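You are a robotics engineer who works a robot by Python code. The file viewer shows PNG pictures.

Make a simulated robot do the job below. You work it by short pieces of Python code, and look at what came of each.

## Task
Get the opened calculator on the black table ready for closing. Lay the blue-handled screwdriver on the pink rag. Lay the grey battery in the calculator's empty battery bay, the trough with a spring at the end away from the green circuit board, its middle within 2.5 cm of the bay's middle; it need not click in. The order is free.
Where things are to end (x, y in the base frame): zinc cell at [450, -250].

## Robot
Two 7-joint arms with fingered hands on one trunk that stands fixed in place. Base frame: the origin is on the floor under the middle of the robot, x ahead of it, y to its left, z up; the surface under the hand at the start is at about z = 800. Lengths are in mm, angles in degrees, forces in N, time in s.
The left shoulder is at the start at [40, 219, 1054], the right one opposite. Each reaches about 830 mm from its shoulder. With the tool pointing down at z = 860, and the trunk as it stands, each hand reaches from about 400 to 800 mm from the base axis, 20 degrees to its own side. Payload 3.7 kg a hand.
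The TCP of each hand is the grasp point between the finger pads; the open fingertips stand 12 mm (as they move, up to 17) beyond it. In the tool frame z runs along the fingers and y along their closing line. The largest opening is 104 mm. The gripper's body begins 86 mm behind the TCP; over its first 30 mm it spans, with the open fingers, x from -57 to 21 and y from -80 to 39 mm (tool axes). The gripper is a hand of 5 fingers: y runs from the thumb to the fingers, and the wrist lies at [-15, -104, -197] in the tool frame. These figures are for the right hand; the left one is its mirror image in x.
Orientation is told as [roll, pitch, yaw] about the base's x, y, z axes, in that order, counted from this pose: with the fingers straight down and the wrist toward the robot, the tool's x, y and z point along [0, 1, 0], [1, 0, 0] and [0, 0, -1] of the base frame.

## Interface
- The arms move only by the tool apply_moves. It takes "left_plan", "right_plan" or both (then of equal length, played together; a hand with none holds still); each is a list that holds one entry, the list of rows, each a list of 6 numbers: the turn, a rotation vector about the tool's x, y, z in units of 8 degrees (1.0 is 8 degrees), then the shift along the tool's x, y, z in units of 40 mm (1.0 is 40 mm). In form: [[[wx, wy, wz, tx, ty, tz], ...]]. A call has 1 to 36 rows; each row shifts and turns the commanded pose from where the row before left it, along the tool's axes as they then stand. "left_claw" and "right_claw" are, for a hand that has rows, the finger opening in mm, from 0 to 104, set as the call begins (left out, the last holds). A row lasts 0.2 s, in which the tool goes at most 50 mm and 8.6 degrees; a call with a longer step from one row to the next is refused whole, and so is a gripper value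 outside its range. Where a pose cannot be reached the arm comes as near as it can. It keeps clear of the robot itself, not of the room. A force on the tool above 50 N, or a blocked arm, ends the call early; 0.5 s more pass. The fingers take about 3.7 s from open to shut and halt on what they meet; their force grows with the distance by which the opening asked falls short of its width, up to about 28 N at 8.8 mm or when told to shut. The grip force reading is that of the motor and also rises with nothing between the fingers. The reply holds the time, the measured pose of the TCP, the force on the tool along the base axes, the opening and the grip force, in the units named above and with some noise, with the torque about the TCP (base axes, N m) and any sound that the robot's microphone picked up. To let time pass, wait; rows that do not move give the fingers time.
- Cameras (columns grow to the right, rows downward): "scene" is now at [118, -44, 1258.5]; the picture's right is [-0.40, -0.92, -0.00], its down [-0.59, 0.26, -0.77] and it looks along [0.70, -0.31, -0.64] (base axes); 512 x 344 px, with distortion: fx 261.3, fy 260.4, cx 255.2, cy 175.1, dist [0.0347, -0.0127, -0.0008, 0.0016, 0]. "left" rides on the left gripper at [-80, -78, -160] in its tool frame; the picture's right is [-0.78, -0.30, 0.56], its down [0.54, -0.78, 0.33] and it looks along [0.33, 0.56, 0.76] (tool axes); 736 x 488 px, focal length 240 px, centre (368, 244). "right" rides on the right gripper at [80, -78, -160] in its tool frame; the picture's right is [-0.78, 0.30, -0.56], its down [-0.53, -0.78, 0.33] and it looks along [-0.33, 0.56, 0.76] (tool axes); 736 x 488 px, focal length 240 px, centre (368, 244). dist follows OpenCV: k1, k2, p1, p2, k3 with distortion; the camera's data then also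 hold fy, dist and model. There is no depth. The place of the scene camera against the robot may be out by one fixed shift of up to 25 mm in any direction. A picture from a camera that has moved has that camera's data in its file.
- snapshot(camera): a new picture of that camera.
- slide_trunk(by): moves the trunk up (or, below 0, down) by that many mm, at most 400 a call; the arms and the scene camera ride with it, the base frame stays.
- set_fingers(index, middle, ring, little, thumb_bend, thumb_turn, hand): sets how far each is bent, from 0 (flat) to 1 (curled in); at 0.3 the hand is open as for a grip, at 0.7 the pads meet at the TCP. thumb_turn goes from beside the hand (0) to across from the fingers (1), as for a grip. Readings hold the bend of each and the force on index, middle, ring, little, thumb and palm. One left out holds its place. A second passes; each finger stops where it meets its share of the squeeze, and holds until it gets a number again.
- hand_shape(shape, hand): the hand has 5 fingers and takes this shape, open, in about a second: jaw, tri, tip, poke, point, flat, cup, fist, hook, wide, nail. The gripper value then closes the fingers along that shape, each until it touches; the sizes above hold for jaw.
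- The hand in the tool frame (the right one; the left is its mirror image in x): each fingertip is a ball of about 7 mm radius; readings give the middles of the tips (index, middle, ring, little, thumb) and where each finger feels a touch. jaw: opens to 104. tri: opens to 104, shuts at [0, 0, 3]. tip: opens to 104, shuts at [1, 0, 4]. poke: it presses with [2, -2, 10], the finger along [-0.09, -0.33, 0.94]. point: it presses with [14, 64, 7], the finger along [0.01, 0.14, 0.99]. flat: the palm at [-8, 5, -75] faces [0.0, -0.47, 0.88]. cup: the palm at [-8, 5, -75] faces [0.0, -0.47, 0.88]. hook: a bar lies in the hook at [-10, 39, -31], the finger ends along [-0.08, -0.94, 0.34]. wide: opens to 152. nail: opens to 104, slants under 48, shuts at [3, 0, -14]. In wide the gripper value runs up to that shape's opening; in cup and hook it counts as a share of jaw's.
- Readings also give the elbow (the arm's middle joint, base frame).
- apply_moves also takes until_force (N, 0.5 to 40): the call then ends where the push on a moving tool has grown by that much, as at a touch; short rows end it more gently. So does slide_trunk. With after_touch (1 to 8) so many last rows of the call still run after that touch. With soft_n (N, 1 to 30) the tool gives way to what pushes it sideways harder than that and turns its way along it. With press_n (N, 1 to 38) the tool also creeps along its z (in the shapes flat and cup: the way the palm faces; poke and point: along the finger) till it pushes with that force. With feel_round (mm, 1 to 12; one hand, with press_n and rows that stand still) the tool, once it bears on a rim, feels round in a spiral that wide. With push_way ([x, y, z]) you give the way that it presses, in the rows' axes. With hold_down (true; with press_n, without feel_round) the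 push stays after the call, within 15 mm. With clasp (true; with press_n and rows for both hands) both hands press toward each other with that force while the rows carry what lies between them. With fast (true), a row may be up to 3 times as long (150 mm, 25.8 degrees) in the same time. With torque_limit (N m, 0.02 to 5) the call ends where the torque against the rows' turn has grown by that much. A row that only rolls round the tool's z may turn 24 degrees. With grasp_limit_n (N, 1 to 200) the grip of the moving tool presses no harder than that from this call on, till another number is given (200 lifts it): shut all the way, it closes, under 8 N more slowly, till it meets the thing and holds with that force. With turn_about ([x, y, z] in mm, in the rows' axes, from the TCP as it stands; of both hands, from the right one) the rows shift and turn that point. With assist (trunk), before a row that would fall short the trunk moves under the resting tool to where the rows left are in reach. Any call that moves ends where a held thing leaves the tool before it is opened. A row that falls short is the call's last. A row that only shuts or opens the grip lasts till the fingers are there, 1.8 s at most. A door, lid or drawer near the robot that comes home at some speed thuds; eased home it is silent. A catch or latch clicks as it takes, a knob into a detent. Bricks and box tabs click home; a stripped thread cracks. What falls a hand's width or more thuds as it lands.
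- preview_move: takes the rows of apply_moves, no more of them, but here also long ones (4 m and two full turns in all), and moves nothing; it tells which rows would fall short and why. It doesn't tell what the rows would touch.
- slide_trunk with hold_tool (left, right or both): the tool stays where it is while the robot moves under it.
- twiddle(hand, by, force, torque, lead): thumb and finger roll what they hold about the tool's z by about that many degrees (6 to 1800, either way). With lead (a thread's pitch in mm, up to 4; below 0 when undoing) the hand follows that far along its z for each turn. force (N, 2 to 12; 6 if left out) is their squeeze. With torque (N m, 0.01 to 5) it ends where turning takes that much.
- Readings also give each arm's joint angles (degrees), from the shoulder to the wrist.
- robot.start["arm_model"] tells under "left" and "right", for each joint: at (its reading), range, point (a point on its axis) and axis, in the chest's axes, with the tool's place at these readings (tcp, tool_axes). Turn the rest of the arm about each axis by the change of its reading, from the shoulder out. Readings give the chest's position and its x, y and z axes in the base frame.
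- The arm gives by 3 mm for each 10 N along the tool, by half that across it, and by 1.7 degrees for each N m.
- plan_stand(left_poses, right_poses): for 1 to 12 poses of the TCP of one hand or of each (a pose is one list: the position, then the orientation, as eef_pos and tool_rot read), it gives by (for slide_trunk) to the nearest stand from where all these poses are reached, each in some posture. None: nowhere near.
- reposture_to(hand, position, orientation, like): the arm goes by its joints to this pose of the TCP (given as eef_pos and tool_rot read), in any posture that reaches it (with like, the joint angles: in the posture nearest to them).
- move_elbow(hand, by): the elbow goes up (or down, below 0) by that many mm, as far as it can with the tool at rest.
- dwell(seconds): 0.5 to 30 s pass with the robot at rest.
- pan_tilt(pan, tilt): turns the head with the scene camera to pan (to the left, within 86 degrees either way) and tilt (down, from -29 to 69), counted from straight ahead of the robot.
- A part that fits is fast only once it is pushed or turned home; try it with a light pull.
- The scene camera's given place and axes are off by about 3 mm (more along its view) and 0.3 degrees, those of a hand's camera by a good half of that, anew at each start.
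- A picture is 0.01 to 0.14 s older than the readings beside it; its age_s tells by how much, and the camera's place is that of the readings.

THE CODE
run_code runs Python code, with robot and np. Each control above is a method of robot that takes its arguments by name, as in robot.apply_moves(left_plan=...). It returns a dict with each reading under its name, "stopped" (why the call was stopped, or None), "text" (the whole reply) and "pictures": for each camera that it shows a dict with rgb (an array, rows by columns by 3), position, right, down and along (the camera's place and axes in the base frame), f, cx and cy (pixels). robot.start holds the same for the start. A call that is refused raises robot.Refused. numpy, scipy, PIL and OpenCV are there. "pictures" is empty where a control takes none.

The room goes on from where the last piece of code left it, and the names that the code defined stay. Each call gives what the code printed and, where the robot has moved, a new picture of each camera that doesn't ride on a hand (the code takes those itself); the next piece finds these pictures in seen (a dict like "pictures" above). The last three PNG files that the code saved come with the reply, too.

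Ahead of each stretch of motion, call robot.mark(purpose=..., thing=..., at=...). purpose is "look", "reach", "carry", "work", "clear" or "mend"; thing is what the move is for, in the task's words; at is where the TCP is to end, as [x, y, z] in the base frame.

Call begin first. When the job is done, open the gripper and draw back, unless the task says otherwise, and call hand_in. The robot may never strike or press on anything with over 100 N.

Request:
begin()

```text
The code runs in /workdir/runs/start0.
time_s: 0.0
left_eef_pos: [553.8, -2.0, 1065.1]
left_tool_rot: [0.1, 0.1, 0.1]
left_force: [-0.7, 0.6, -0.5]
left_torque: [-0.01, 0.0, -0.01]
left_width: 103.4
left_grip_force: 0.0
left_shape: jaw
left_bend: [0.3, 0.3, 0.3, 0.3, 0.3, 0.97]
left_finger forces: [0.0, 0.0, 0.0, 0.0, 0.1, 0.0]
left_fingertips: [[-6.4, 58.5, 2.5], [10.8, 59.4, 4.3], [28.2, 59.8, -0.2], [42.4, 57.3, -18.7], [-0.1, -59.2, 2.6]]
left_joint angles: [104.4, 10.7, -70.1, 77.2, 64.6, -99.0, 60.6]
left_elbow: [346.6, 257.8, 1139.2]
right_eef_pos: [439.5, -357.0, 1025.0]
right_tool_rot: [0.1, 0.1, 0.1]
right_force: [-0.4, 0.4, 0.6]
right_torque: [-0.05, -0.01, 0.02]
right_width: 103.7
right_grip_force: 0.0
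right_shape: jaw
right_bend: [0.3, 0.3, 0.3, 0.3, 0.3, 0.97]
right_finger forces: [0.0, 0.1, 0.1, 0.1, 0.0, 0.0]
right_fingertips: [[5.7, 57.6, 2.9], [-11.5, 59.4, 3.9], [-27.9, 59.0, 0.2], [-43.4, 57.2, -18.3], [0.0, -59.1, 2.9]]
right_joint angles: [66.9, 65.1, -24.0, 112.8, 72.9, -105.5, 31.8]
right_elbow: [177.6, -503.8, 1016.0]
trunk travel left (down, up): [-291.0, 181.0]
chest position: [1.9, -1.9, 1053.6]
chest axes: [[1.0, 0.0, -0.0018], [0.0, 1.0, 0.0017], [0.0018, -0.0017, 1.0]]
head pan, tilt: [-23.6, 39.7]
at 0 s; pictures: scene
```

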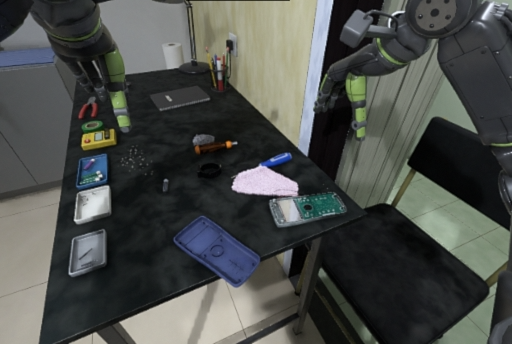

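```python
from PIL import Image
import cv2
print(robot.start.keys())
P={}
for c in ['scene','left','right']:
    r=robot.snapshot(camera=c)
    p=r['pictures'][c]; P[c]=p
    print(c,{k:v for k,v in p.items() if k!='rgb'})
im=Image.fromarray(P['scene']['rgb']); im.resize((1536,1032),Image.LANCZOS).save('s.png')
Image.fromarray(P['left']['rgb']).resize((1472,976),Image.LANCZOS).save('l.png')
Image.fromarray(P['right']['rgb']).resize((1472,976),Image.LANCZOS).save('r.png')
print(robot.start['arm_model'])
```

```text
dict_keys(['stopped', 'text', 'time_s', 'left_eef_pos', 'left_tool_rot', 'left_force', 'left_torque', 'left_width', 'left_grip_force', 'left_shape', 'left_bend', 'left_finger forces', 'left_fingertips', 'left_joint angles', 'left_elbow', 'right_eef_pos', 'right_tool_rot', 'right_force', 'right_torque', 'right_width', 'right_grip_force', 'right_shape', 'right_bend', 'right_finger forces', 'right_fingertips', 'right_joint angles', 'right_elbow', 'trunk travel left (down, up)', 'chest position', 'chest axes', 'head pan, tilt', 'pictures', 'arm_model'])
scene {'position': array([ 118. ,  -44. , 1258.5]), 'right': array([-4.000e-01, -9.165e-01, -9.000e-04]), 'down': array([-0.5865,  0.2567, -0.7682]), 'along': array([ 0.7043, -0.3068, -0.6402]), 'f': 261.3, 'cx': 255.2, 'cy': 175.1, 'fy': 260.4, 'dist': array([ 0.0347, -0.0127, -0.0008,  0.0016,  0.    ]), 'model': 'radial', 'age_s': 0.044}
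left {'position': array([ 476.7,  -82.7, 1226.8]), 'right': array([-0.2958, -0.7764, -0.5565]), 'down': array([-0.7781,  0.5338, -0.3311]), 'along': array([ 0.5541,  0.335 , -0.762 ]), 'f': 240.1, 'cx': 368.0, 'cy': 244.0, 'age_s': 0.035}
right {'position': array([ 362. , -274.8, 1186.1]), 'right': array([ 0.2975, -0.7764,  0.5557]), 'down': array([-0.778 , -0.5345, -0.3302]), 'along': array([ 0.5534, -0.3341, -0.763 ]), 'f': 240.1, 'cx': 368.0, 'cy': 244.0, 'age_s': 0.045}
{'left': {'at': [104.39, 10.68, -70.12, 77.17, 64.61, -99.01, 60.64], 'range': [[-66.0, 170.0], [-23.0, 147.0], [-147.0, 147.0], [2.0, 144.0], [-164.0, 164.0], [-115.0, 115.0], [-172.0, 172.0]], 'point': [[38.1, 152.4, 0.4], [38.1, 221.0, 0.3], [128.7, 238.6, 23.6], [341.6, 261.4, 85.6], [387.2, 188.6, 128.1], [445.5, 17.5, 211.6], [478.7, 17.5, 167.8]], 'axis': [[0.0, -1.0, 0.0017], [-0.2502, 0.0017, 0.9682], [-0.9514, -0.1857, -0.2455], [0.2963, -0.3357, -0.8941], [-0.2927, 0.8592, -0.4196], [-0.6943, -0.4927, -0.5246], [-0.6035, 0.0016, 0.7973]], 'slides': [False, False, False, False, False, False, False], 'tcp': [550.4, 2.1, 14.7], 'tool_axes': [[-0.0013, 1.0, -0.0029], [1.0, 0.0013, 0.0022], [0.0022, -0.0029, -1.0]]}, 'right': {'at': [66.94, 65.06, -23.97, 112.76, 72.85, -105.5, 31.81], 'range': [[-66.0, 170.0], [-23.0, 147.0], [-147.0, 147.0], [2.0, 144.0], [-164.0, 164.0], [-115.0, 115.0], [-172.0, 172.0]], 'point': [[38.1, -148.8, 0.9], [38.1, -217.3, 1.0], [75.1, -303.6, -14.5], [175.2, -501.6, -36.7], [233.8, -469.2, 31.9], [331.6, -367.6, 172.4], [364.8, -367.7, 128.6]], 'axis': [[0.0, -1.0, 0.0017], [-0.3901, -0.0016, -0.9208], [0.3883, -0.907, -0.1629], [-0.6044, -0.3841, 0.6979], [0.4912, 0.51, 0.7061], [0.4211, -0.8487, 0.3201], [0.6036, -0.0012, -0.7973]], 'slides': [False, False, False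, False, False, False, False], 'tcp': [436.4, -353.0, -24.6], 'tool_axes': [[-0.001, 1.0, -0.0023], [1.0, 0.001, 0.0022], [0.0022, -0.0023, -1.0]]}}
at 0 s; pictures: s.png, l.png, r.png
```

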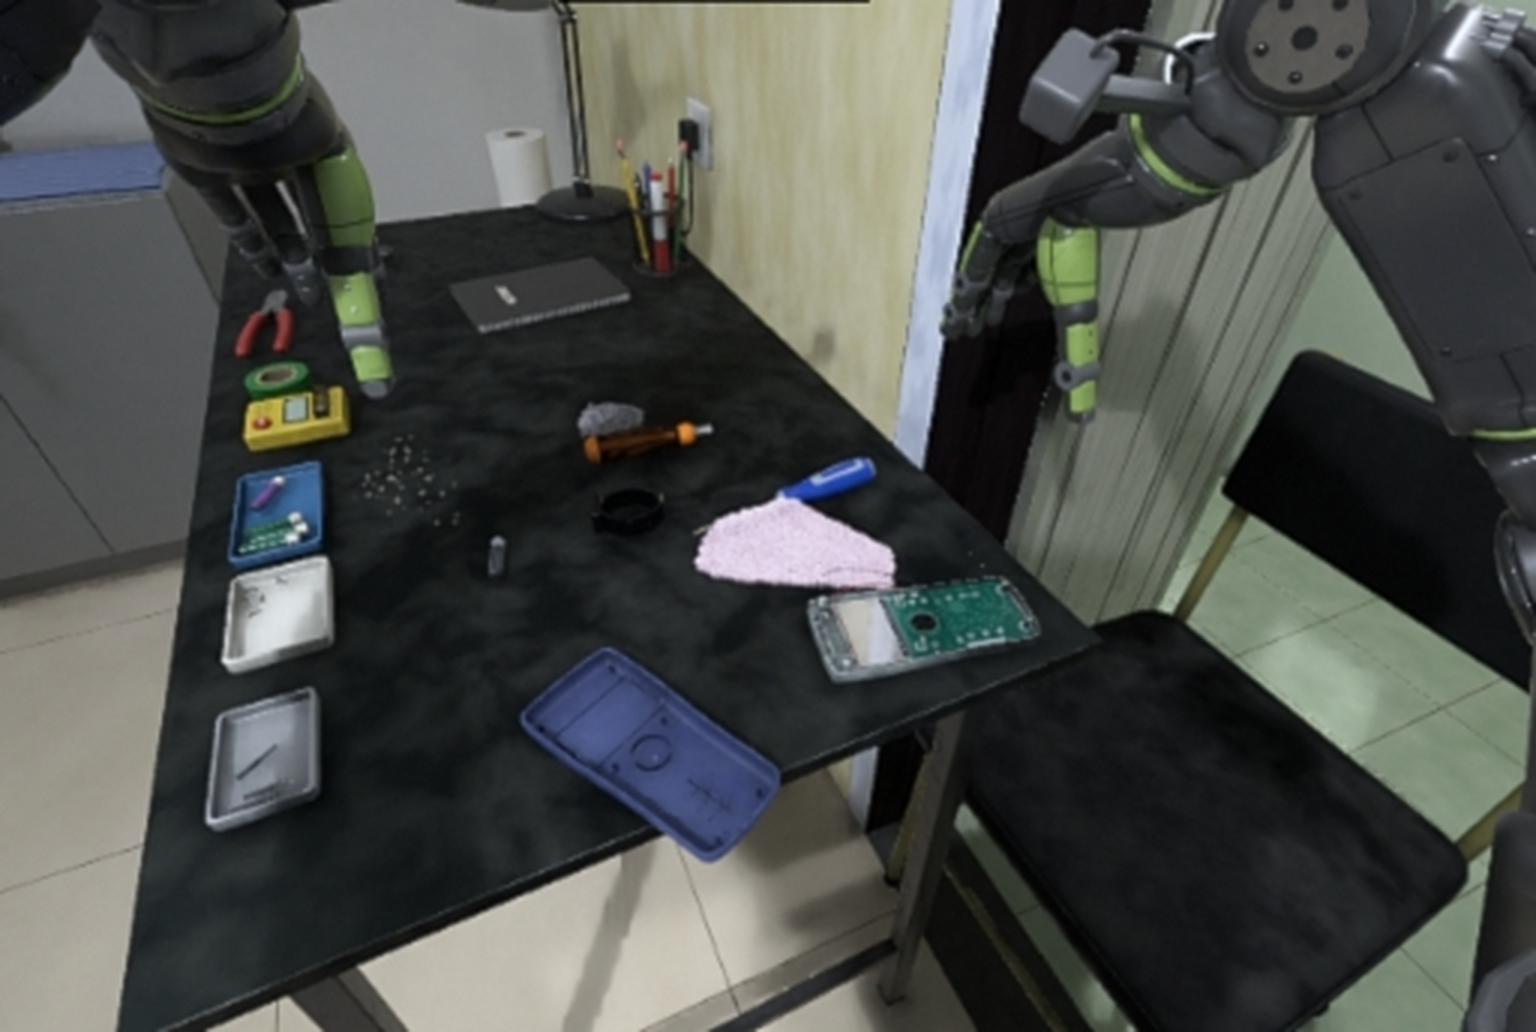

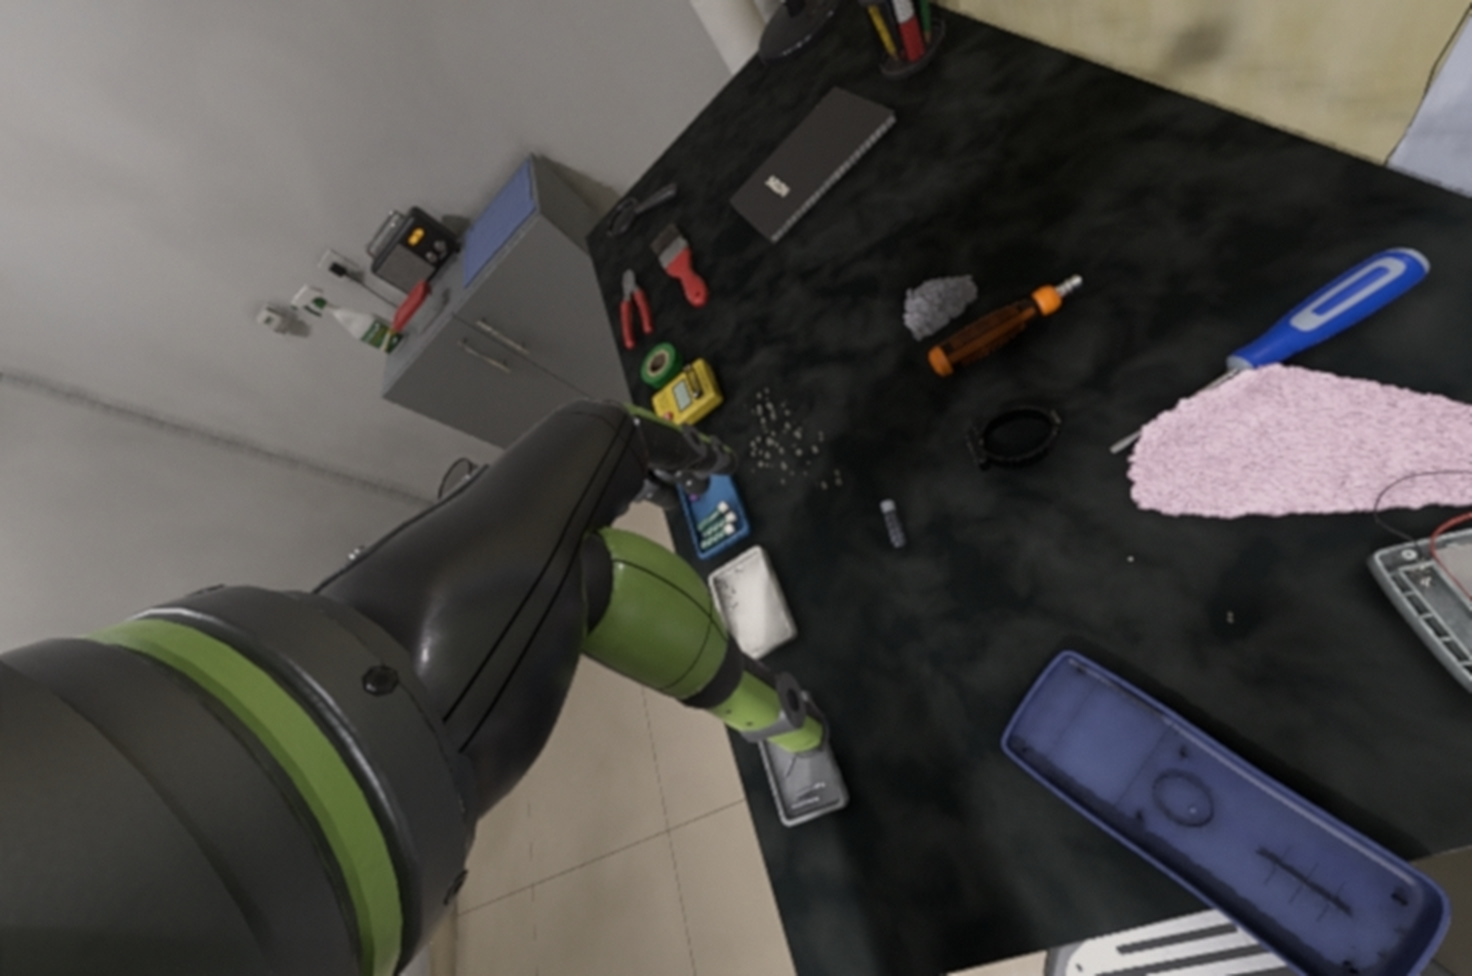

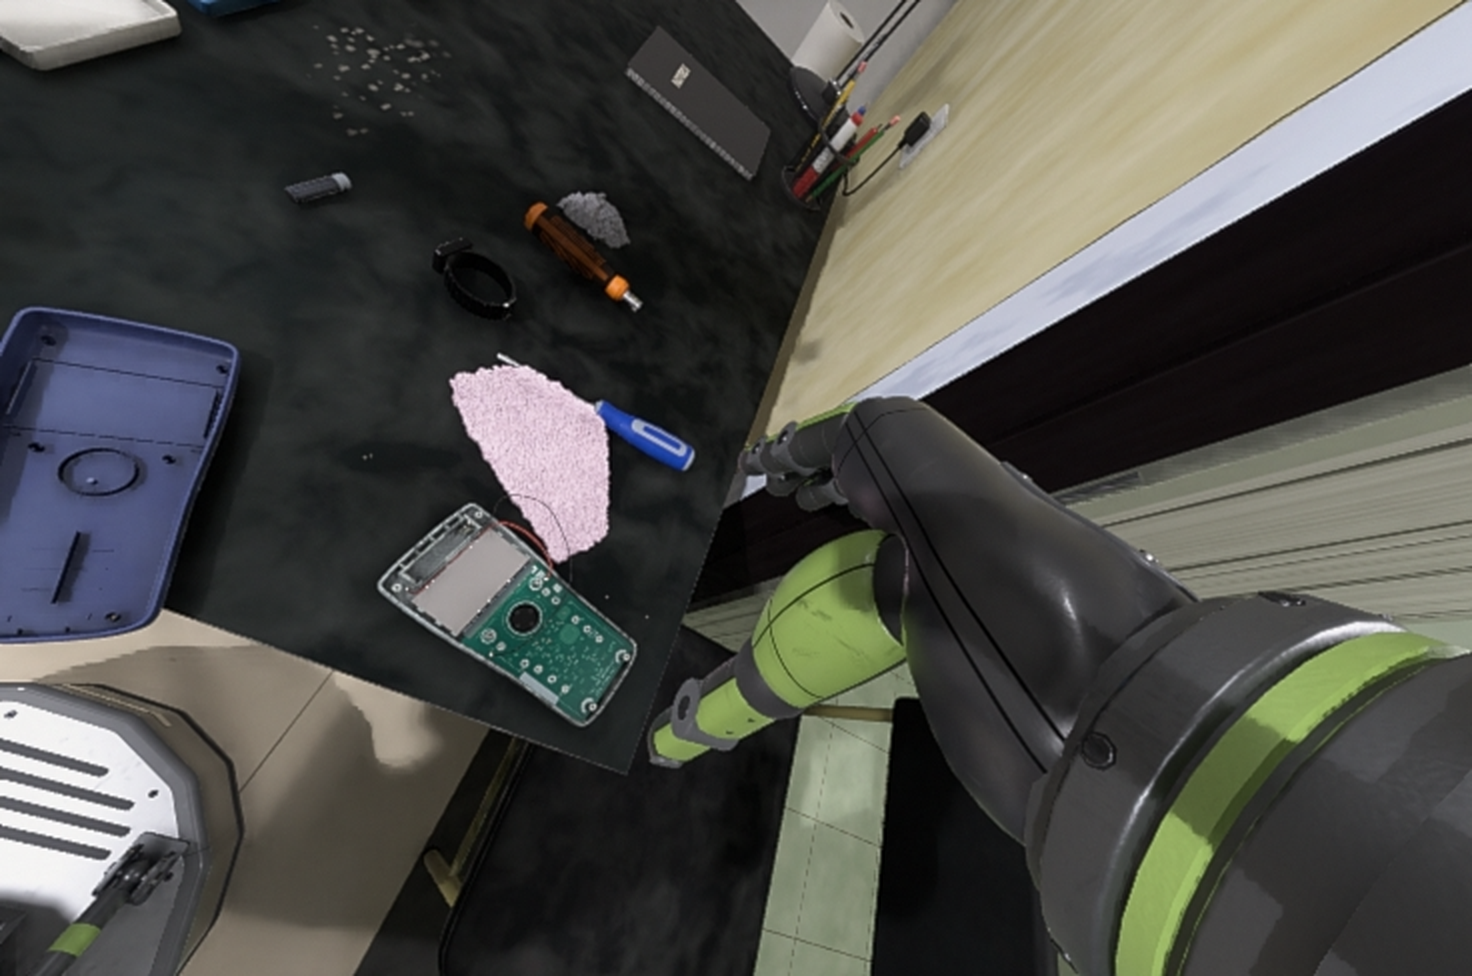

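```python
def ray(p,u,v):
    if 'dist' in p and p.get('dist') is not None:
        K=np.array([[p['f'],0,p['cx']],[0,p.get('fy',p['f']),p['cy']],[0,0,1]])
        x,y=cv2.undistortPoints(np.array([[[u,v]]],float),K,np.array(p['dist']))[0,0]
    else:
        x=(u-p['cx'])/p['f']; y=(v-p['cy'])/p['f']
    d=x*p['right']+y*p['down']+p['along']
    return np.array(p['position'],float), d/np.linalg.norm(d)
def onz(p,u,v,z):
    o,d=ray(p,u,v); return o+d*(z-o[2])/d[2]
def tri(obs):
    A=np.zeros((3,3));b=np.zeros(3)
    rs=[ray(*o) for o in obs]
    for o,d in rs:
        M=np.eye(3)-np.outer(d,d);A+=M;b+=M@o
    X=np.linalg.solve(A,b)
    return X.round(1),[round(float(np.linalg.norm(np.cross(X-o,d))),1) for o,d in rs]
def proj(p,X):
    X=np.atleast_2d(np.array(X,float))-p['position']
    c=np.stack([X@p['right'],X@p['down'],X@p['along']],1)
    if p.get('dist') is not None:
        K=np.array([[p['f'],0,p['cx']],[0,p.get('fy',p['f']),p['cy']],[0,0,1]])
        return cv2.projectPoints(c,np.zeros(3),np.zeros(3),K,np.array(p['dist']))[0][:,0]
    return np.stack([p['cx']+p['f']*c[:,0]/c[:,2],p['cy']+p['f']*c[:,1]/c[:,2]],1)
from PIL import ImageDraw
def crop(p,box,s,name=None,gamma=1.0,pts=None,step=10):
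    x0,y0,x1,y1=box
    a=(255*(p['rgb']/255.)**gamma).astype(np.uint8)
    im=Image.fromarray(a).crop(box).resize(((x1-x0)*s,(y1-y0)*s),Image.BICUBIC)
    d=ImageDraw.Draw(im)
    for x in range((x0//step+1)*step,x1,step):
        X=(x-x0+.5)*s; d.line([X,0,X,8],fill='yellow'); d.text((X+2,8),str(x),fill='yellow')
    for y in range((y0//step+1)*step,y1,step):
        Y=(y-y0+.5)*s; d.line([0,Y,8,Y],fill='yellow'); d.text((10,Y-4),str(y),fill='yellow')
    if pts is not None:
        for u,v in proj(p,pts):
            X=(u-x0+.5)*s;Y=(v-y0+.5)*s; d.ellipse([X-2,Y-2,X+2,Y+2],fill='red')
    if name: im.save(name)
    return im
def avg(c,n=6):
    ps=[robot.snapshot(camera=c)['pictures'][c] for i in range(n)]
    p=dict(ps[-1]); p['rgb']=np.mean([q['rgb'] for q in ps],0).round().astype(np.uint8)
    for k in ['position','right','down','along']: p[k]=np.mean([q[k] for q in ps],0)
    return p
P0={c:avg(c,4) for c in ['scene','left','right']}
crop(P0['right'],(175,230,335,375),8,'a.png')
crop(P0['right'],(210,160,370,300),8,'b.png')
crop(P0['right'],(130,70,190,120),16,'c.png',gamma=.7)
```

```text
at 0 s; pictures: a.png, b.png, c.png
```

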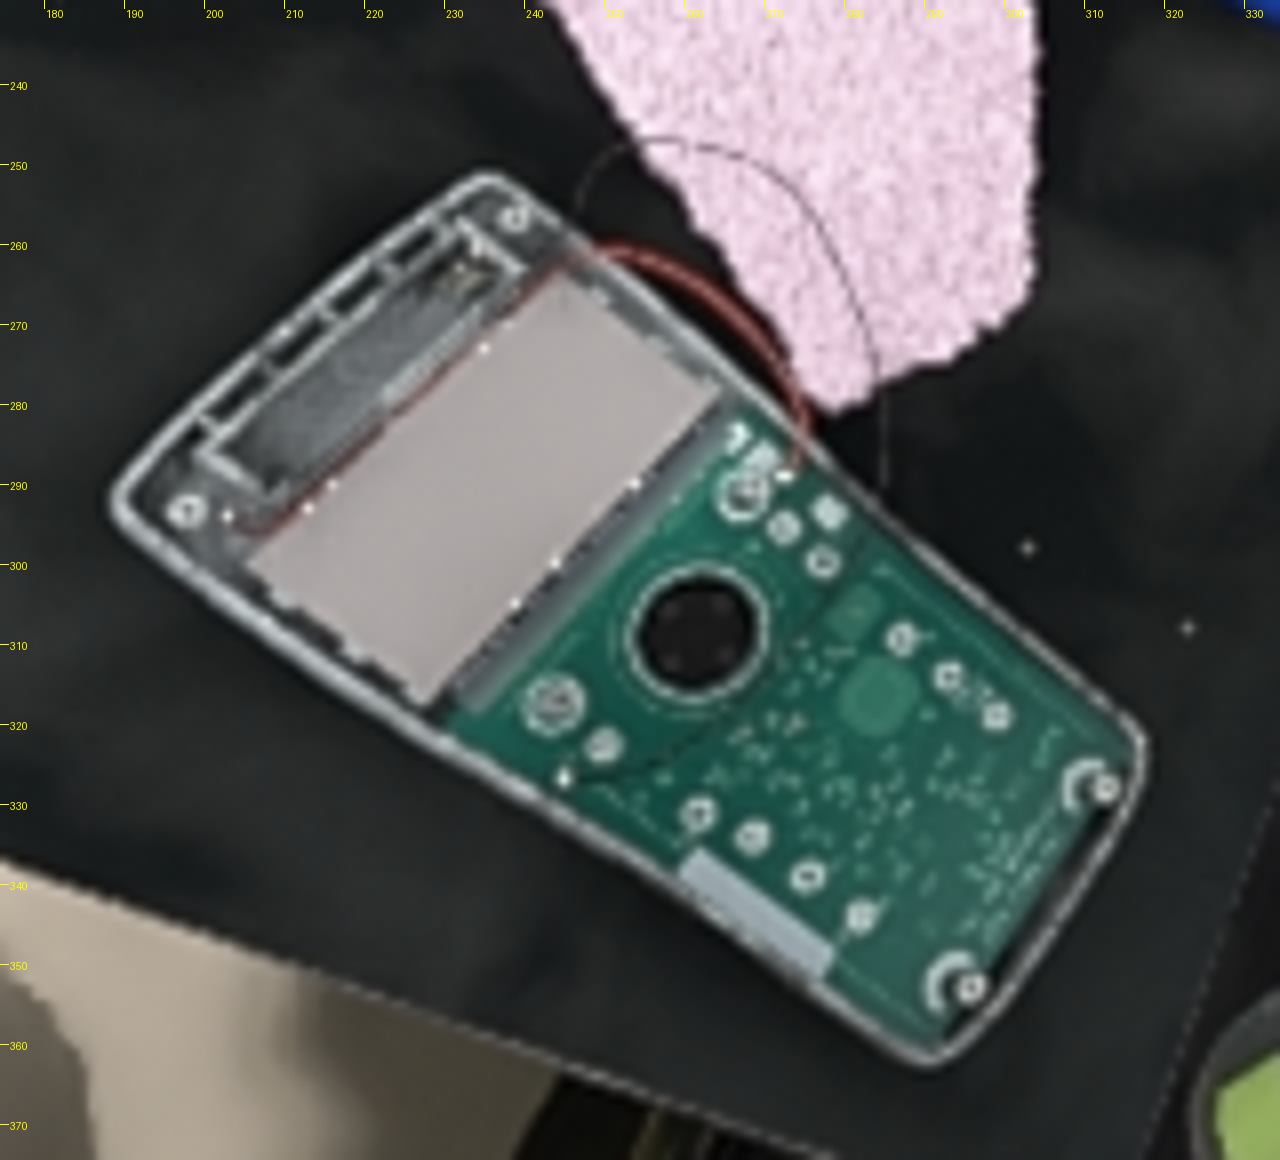

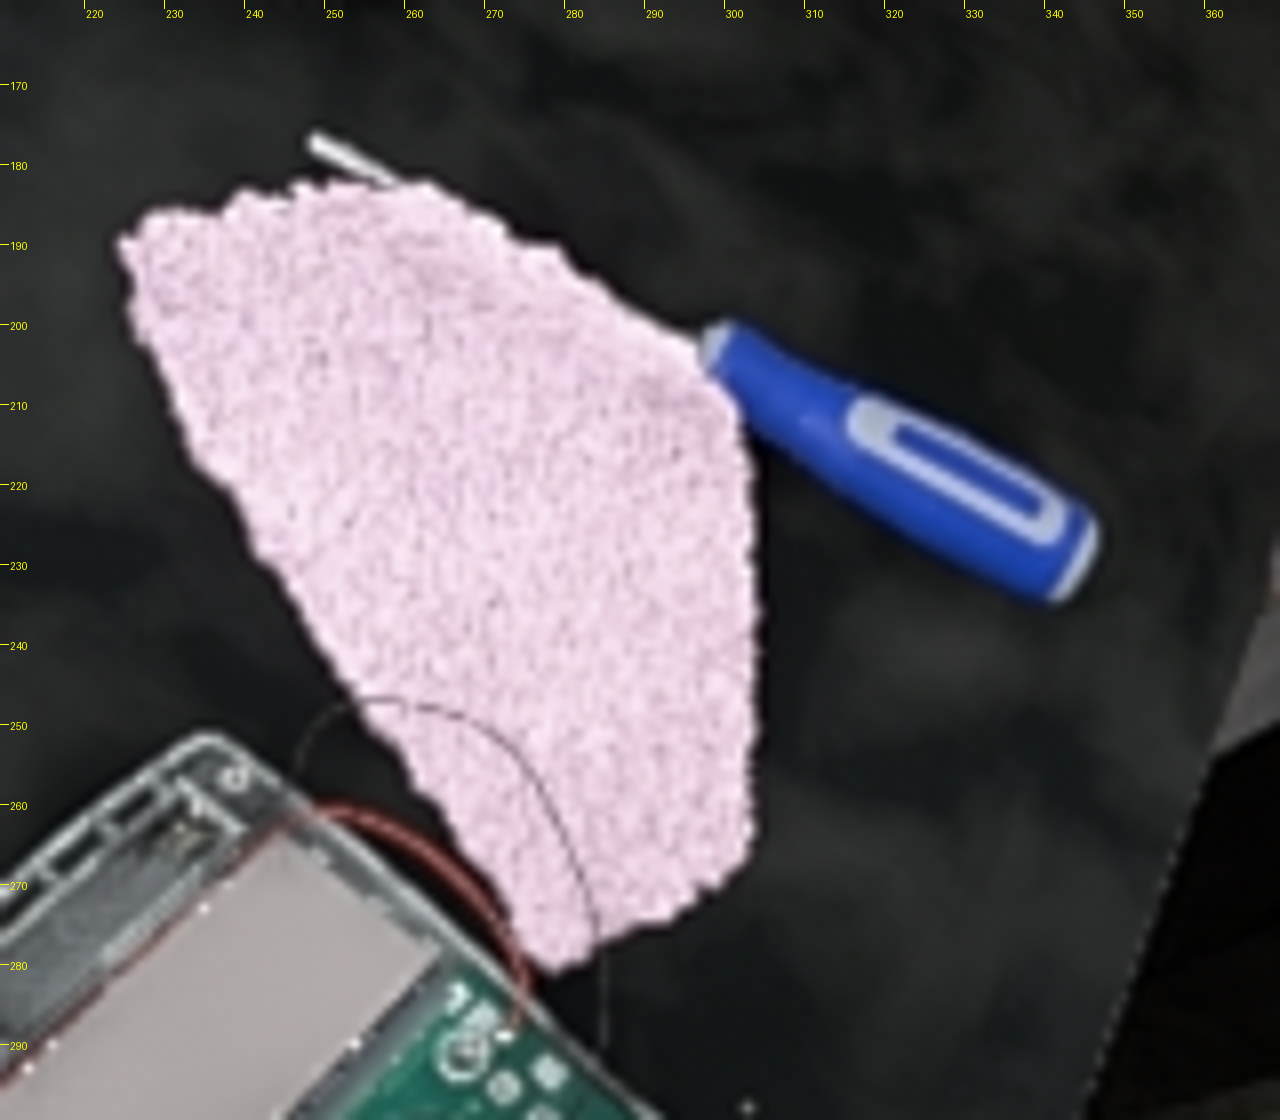

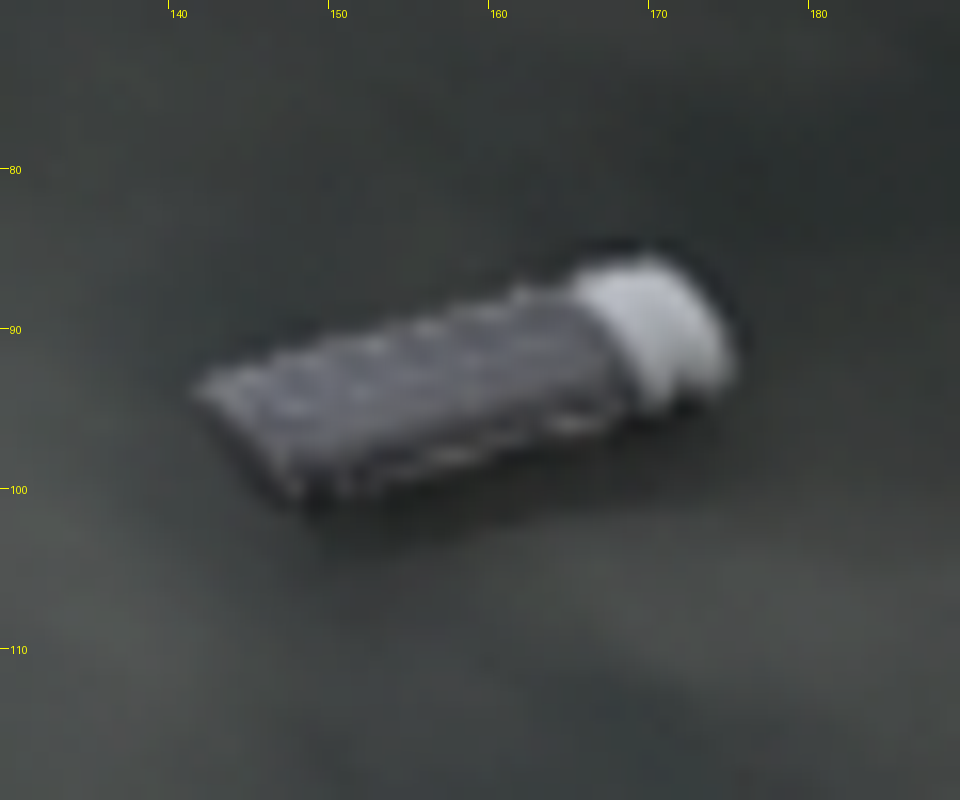

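```python
crop(P0['left'],(540,110,736,350),6,'a.png')
crop(P0['left'],(420,235,475,290),16,'b.png',gamma=.7)
crop(P0['scene'],(150,140,360,240),7,'c.png',gamma=.8)
```

```text
at 0 s; pictures: a.png, b.png, c.png
```

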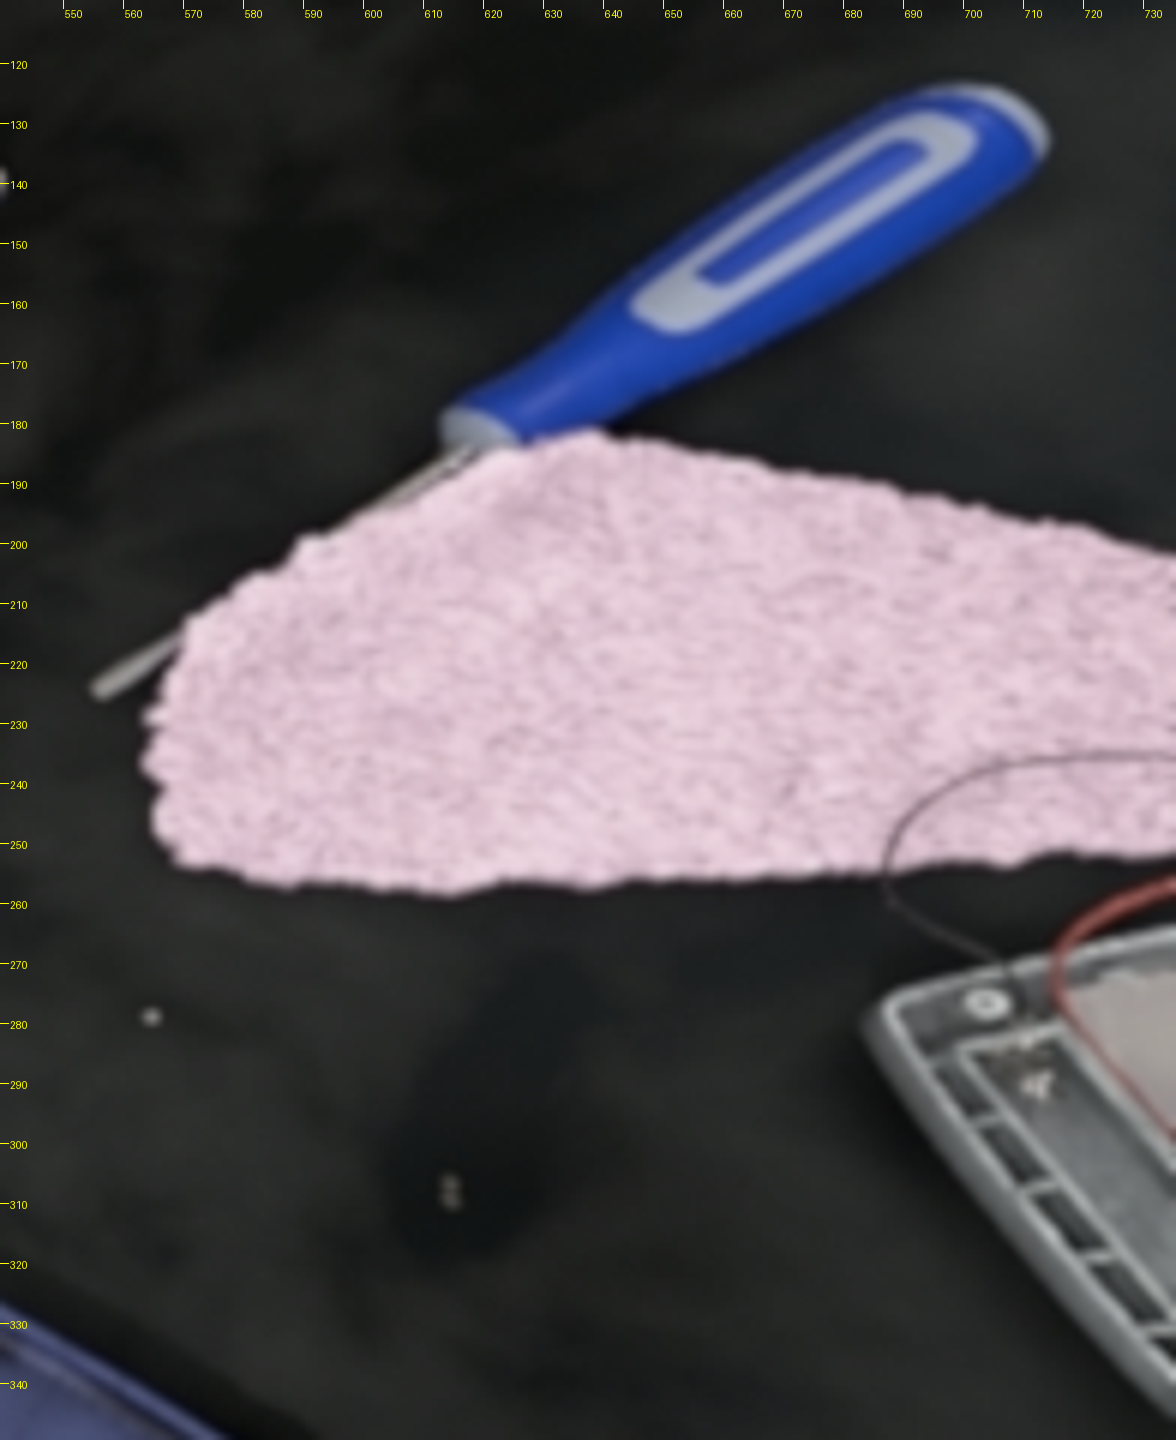

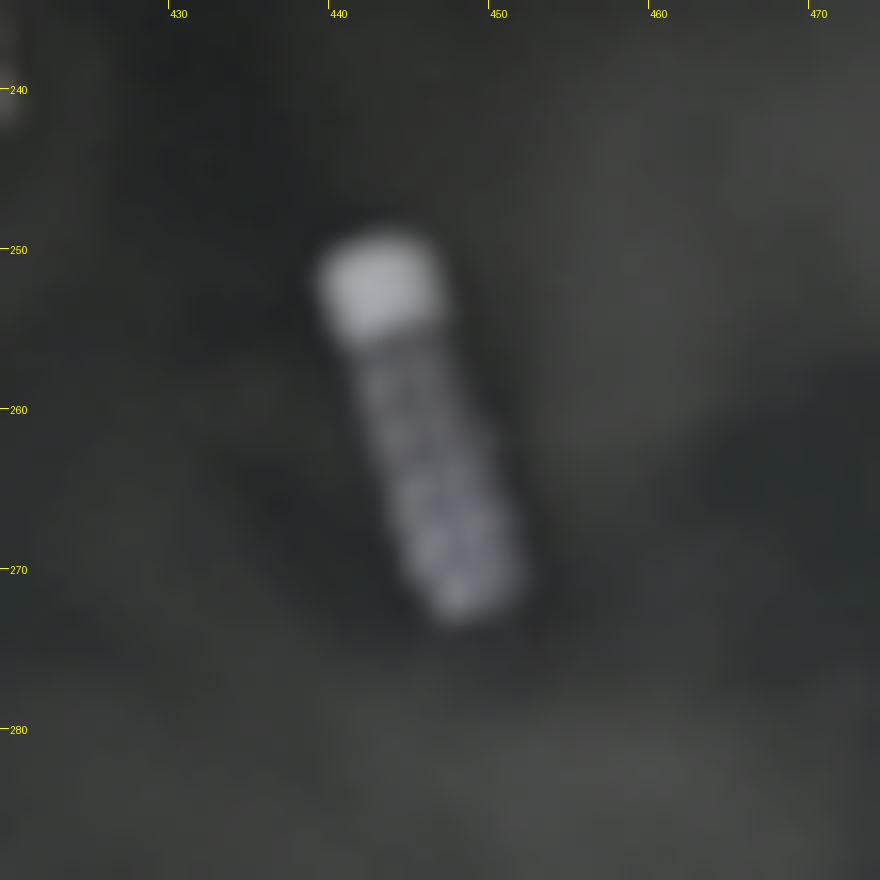

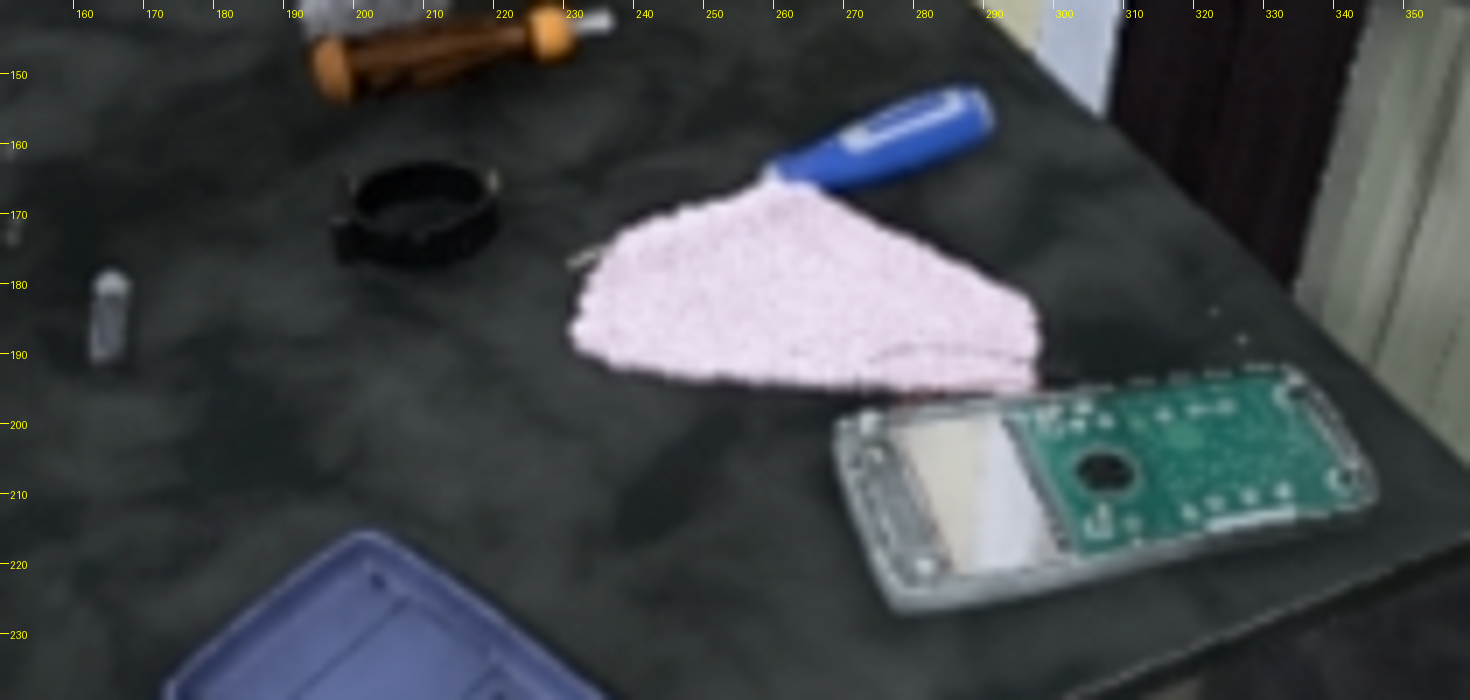

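```python
L,R,S=P0['left'],P0['right'],P0['scene']
F={
'sd tip':((555.5,224.8),(248.3,177),(231,177.3)),
'sd collar':((618,181.5),(298.5,203),(259.5,165)),
'sd end':((706,130),(343.7,229.5),(290,154.5)),
'label inner0':((657,156.5),(321.5,213.5),None),
'label inner1':((692.5,133.5),(339.5,223),None),
'bat white':((443.3,252.6),(170.7,90),(165.5,180)),
'bat end':((449,272),(145,97),(164,190)),
'post':((703.8,276.5),(238.7,256.5),(273.5,199.5)),
'post2':(None,(197.8,293.3),(281.7,220.5)),
'blob':(None,(261.5,308.5),(307.4,207)),
'speck':((614.5,308),(183.6,228.2),None),
'baycorner':((699.5,284.3),(231.8,257.2),None),
'baycorner2':((716,281),(239.5,263),None),
'rib1':((704,296),(223.5,264),None),
}
for k,v in F.items():
    o=[(p,*uv) for p,uv in zip((L,R,S),v) if uv]
    print(k,tri(o), tri(o[:2]) if len(o)==3 else '')
for uv in [(224,190),(229,186),(262,182),(298,204),(303,220),(303,266),(278,280),(254,247),(234,217)]:
    print(uv,onz(R,*uv,803).round())
```

```text
sd tip (array([ 609.6, -193.2,  819.9]), [1.7, 6.6, 5.4]) (array([ 613.7, -194.5,  805.7]), [1.9, 1.9])
sd collar (array([ 618.5, -278.9,  826.9]), [1.6, 7.5, 6.3]) (array([ 623.3, -283.7,  811.6]), [2.1, 2.1])
sd end (array([ 618.9, -370.3,  835.5]), [2.3, 6.4, 5.4]) (array([ 624.2, -377.7,  820.4]), [1.2, 1.2])
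label inner0 (array([ 624. , -326.3,  822.8]), [1.3, 1.3]) 
label inner1 (array([ 625.9, -363. ,  827.6]), [1.2, 1.2]) 
bat white (array([659.8, -37.2, 824.4]), [1.6, 6.7, 5.6]) (array([666.3, -33.1, 808.6]), [1.6, 1.6])
bat end (array([623.8, -28.6, 823.8]), [1.5, 7.4, 6.1]) (array([629.2, -24.2, 807.1]), [2.1, 2.1])
post (array([ 483.9, -252.9,  832. ]), [1.9, 6.8, 5.3]) (array([ 484.1, -256.6,  817.7]), [2.0, 2.0])
post2 (array([ 418. , -240.3,  838.6]), [5.9, 5.9]) 
blob (array([ 434.1, -313.4,  833.3]), [5.8, 5.8]) 
speck (array([ 487.9, -177.6,  800.4]), [2.0, 2.0]) 
baycorner (array([ 479.2, -249.6,  815.2]), [1.7, 1.7]) 
baycorner2 (array([ 477. , -262.1,  814.5]), [1.4, 1.4]) 
rib1 (array([ 467.6, -246.2,  809.1]), [2.1, 2.1]) 
(224, 190) [ 568. -180.  803.]
(229, 186) [ 579. -182.  803.]
(262, 182) [ 621. -214.  803.]
(298, 204) [ 625. -283.  803.]
(303, 220) [ 602. -305.  803.]
(303, 266) [ 525. -345.  803.]
(278, 280) [ 484. -321.  803.]
(254, 247) [ 512. -264.  803.]
(234, 217) [ 538. -216.  803.]
at 0 s; pictures: none, as the robot has not moved
```

```python
def ortho(p,xr,yr,z,s=5,gamma=1.0,pts=None,step=10):
    # up = +x, left = +y
    xs=np.arange(xr[1],xr[0],-1/s); ys=np.arange(yr[1],yr[0],-1/s)
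    Y,X=np.meshgrid(ys,xs)
    uv=proj(p,np.stack([X.ravel(),Y.ravel(),np.full(X.size,z)],1)).reshape(*X.shape,2).astype(np.float32)
    a=cv2.remap(p['rgb'],uv[...,0],uv[...,1],cv2.INTER_CUBIC)
    im=Image.fromarray((255*(a/255.)**gamma).astype(np.uint8)); d=ImageDraw.Draw(im)
    for x in range(int(xr[0]//step+1)*step,int(xr[1]),step):
        v=(xr[1]-x)*s; d.line([0,v,8,v],fill='yellow'); d.text((10,v-5),str(x),fill='yellow')
        for y in range(int(yr[0]//step+1)*step,int(yr[1]),step):
            u=(yr[1]-y)*s; d.point([u,v],fill='cyan');d.point([u+1,v],fill='cyan')
    for y in range(int(yr[0]//step+1)*step,int(yr[1]),step):
        u=(yr[1]-y)*s; d.line([u,0,u,8],fill='yellow'); d.text((u-10,10),str(y),fill='yellow')
    if pts is not None:
        for q in pts:
            u=(yr[1]-q[1])*s;v=(xr[1]-q[0])*s; d.ellipse([u-2,v-2,u+2,v+2],fill='red')
    return im
def hcat(ims):
    W=sum(i.width for i in ims);H=max(i.height for i in ims); o=Image.new('RGB',(W,H));x=0
    for i in ims:o.paste(i,(x,0));x+=i.width
    return o
ortho(R,(370,680),(-440,-140),812,s=4,step=20).save('a.png')
hcat([ortho(p,(610,690),(-65,5),807,s=10,gamma=.7) for p in (L,R)]).save('b.png')
hcat([ortho(p,(400,500),(-290,-215),815,s=10) for p in (L,R)]).save('c.png')
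```

```text
at 0 s; pictures: a.png, b.png, c.png
```

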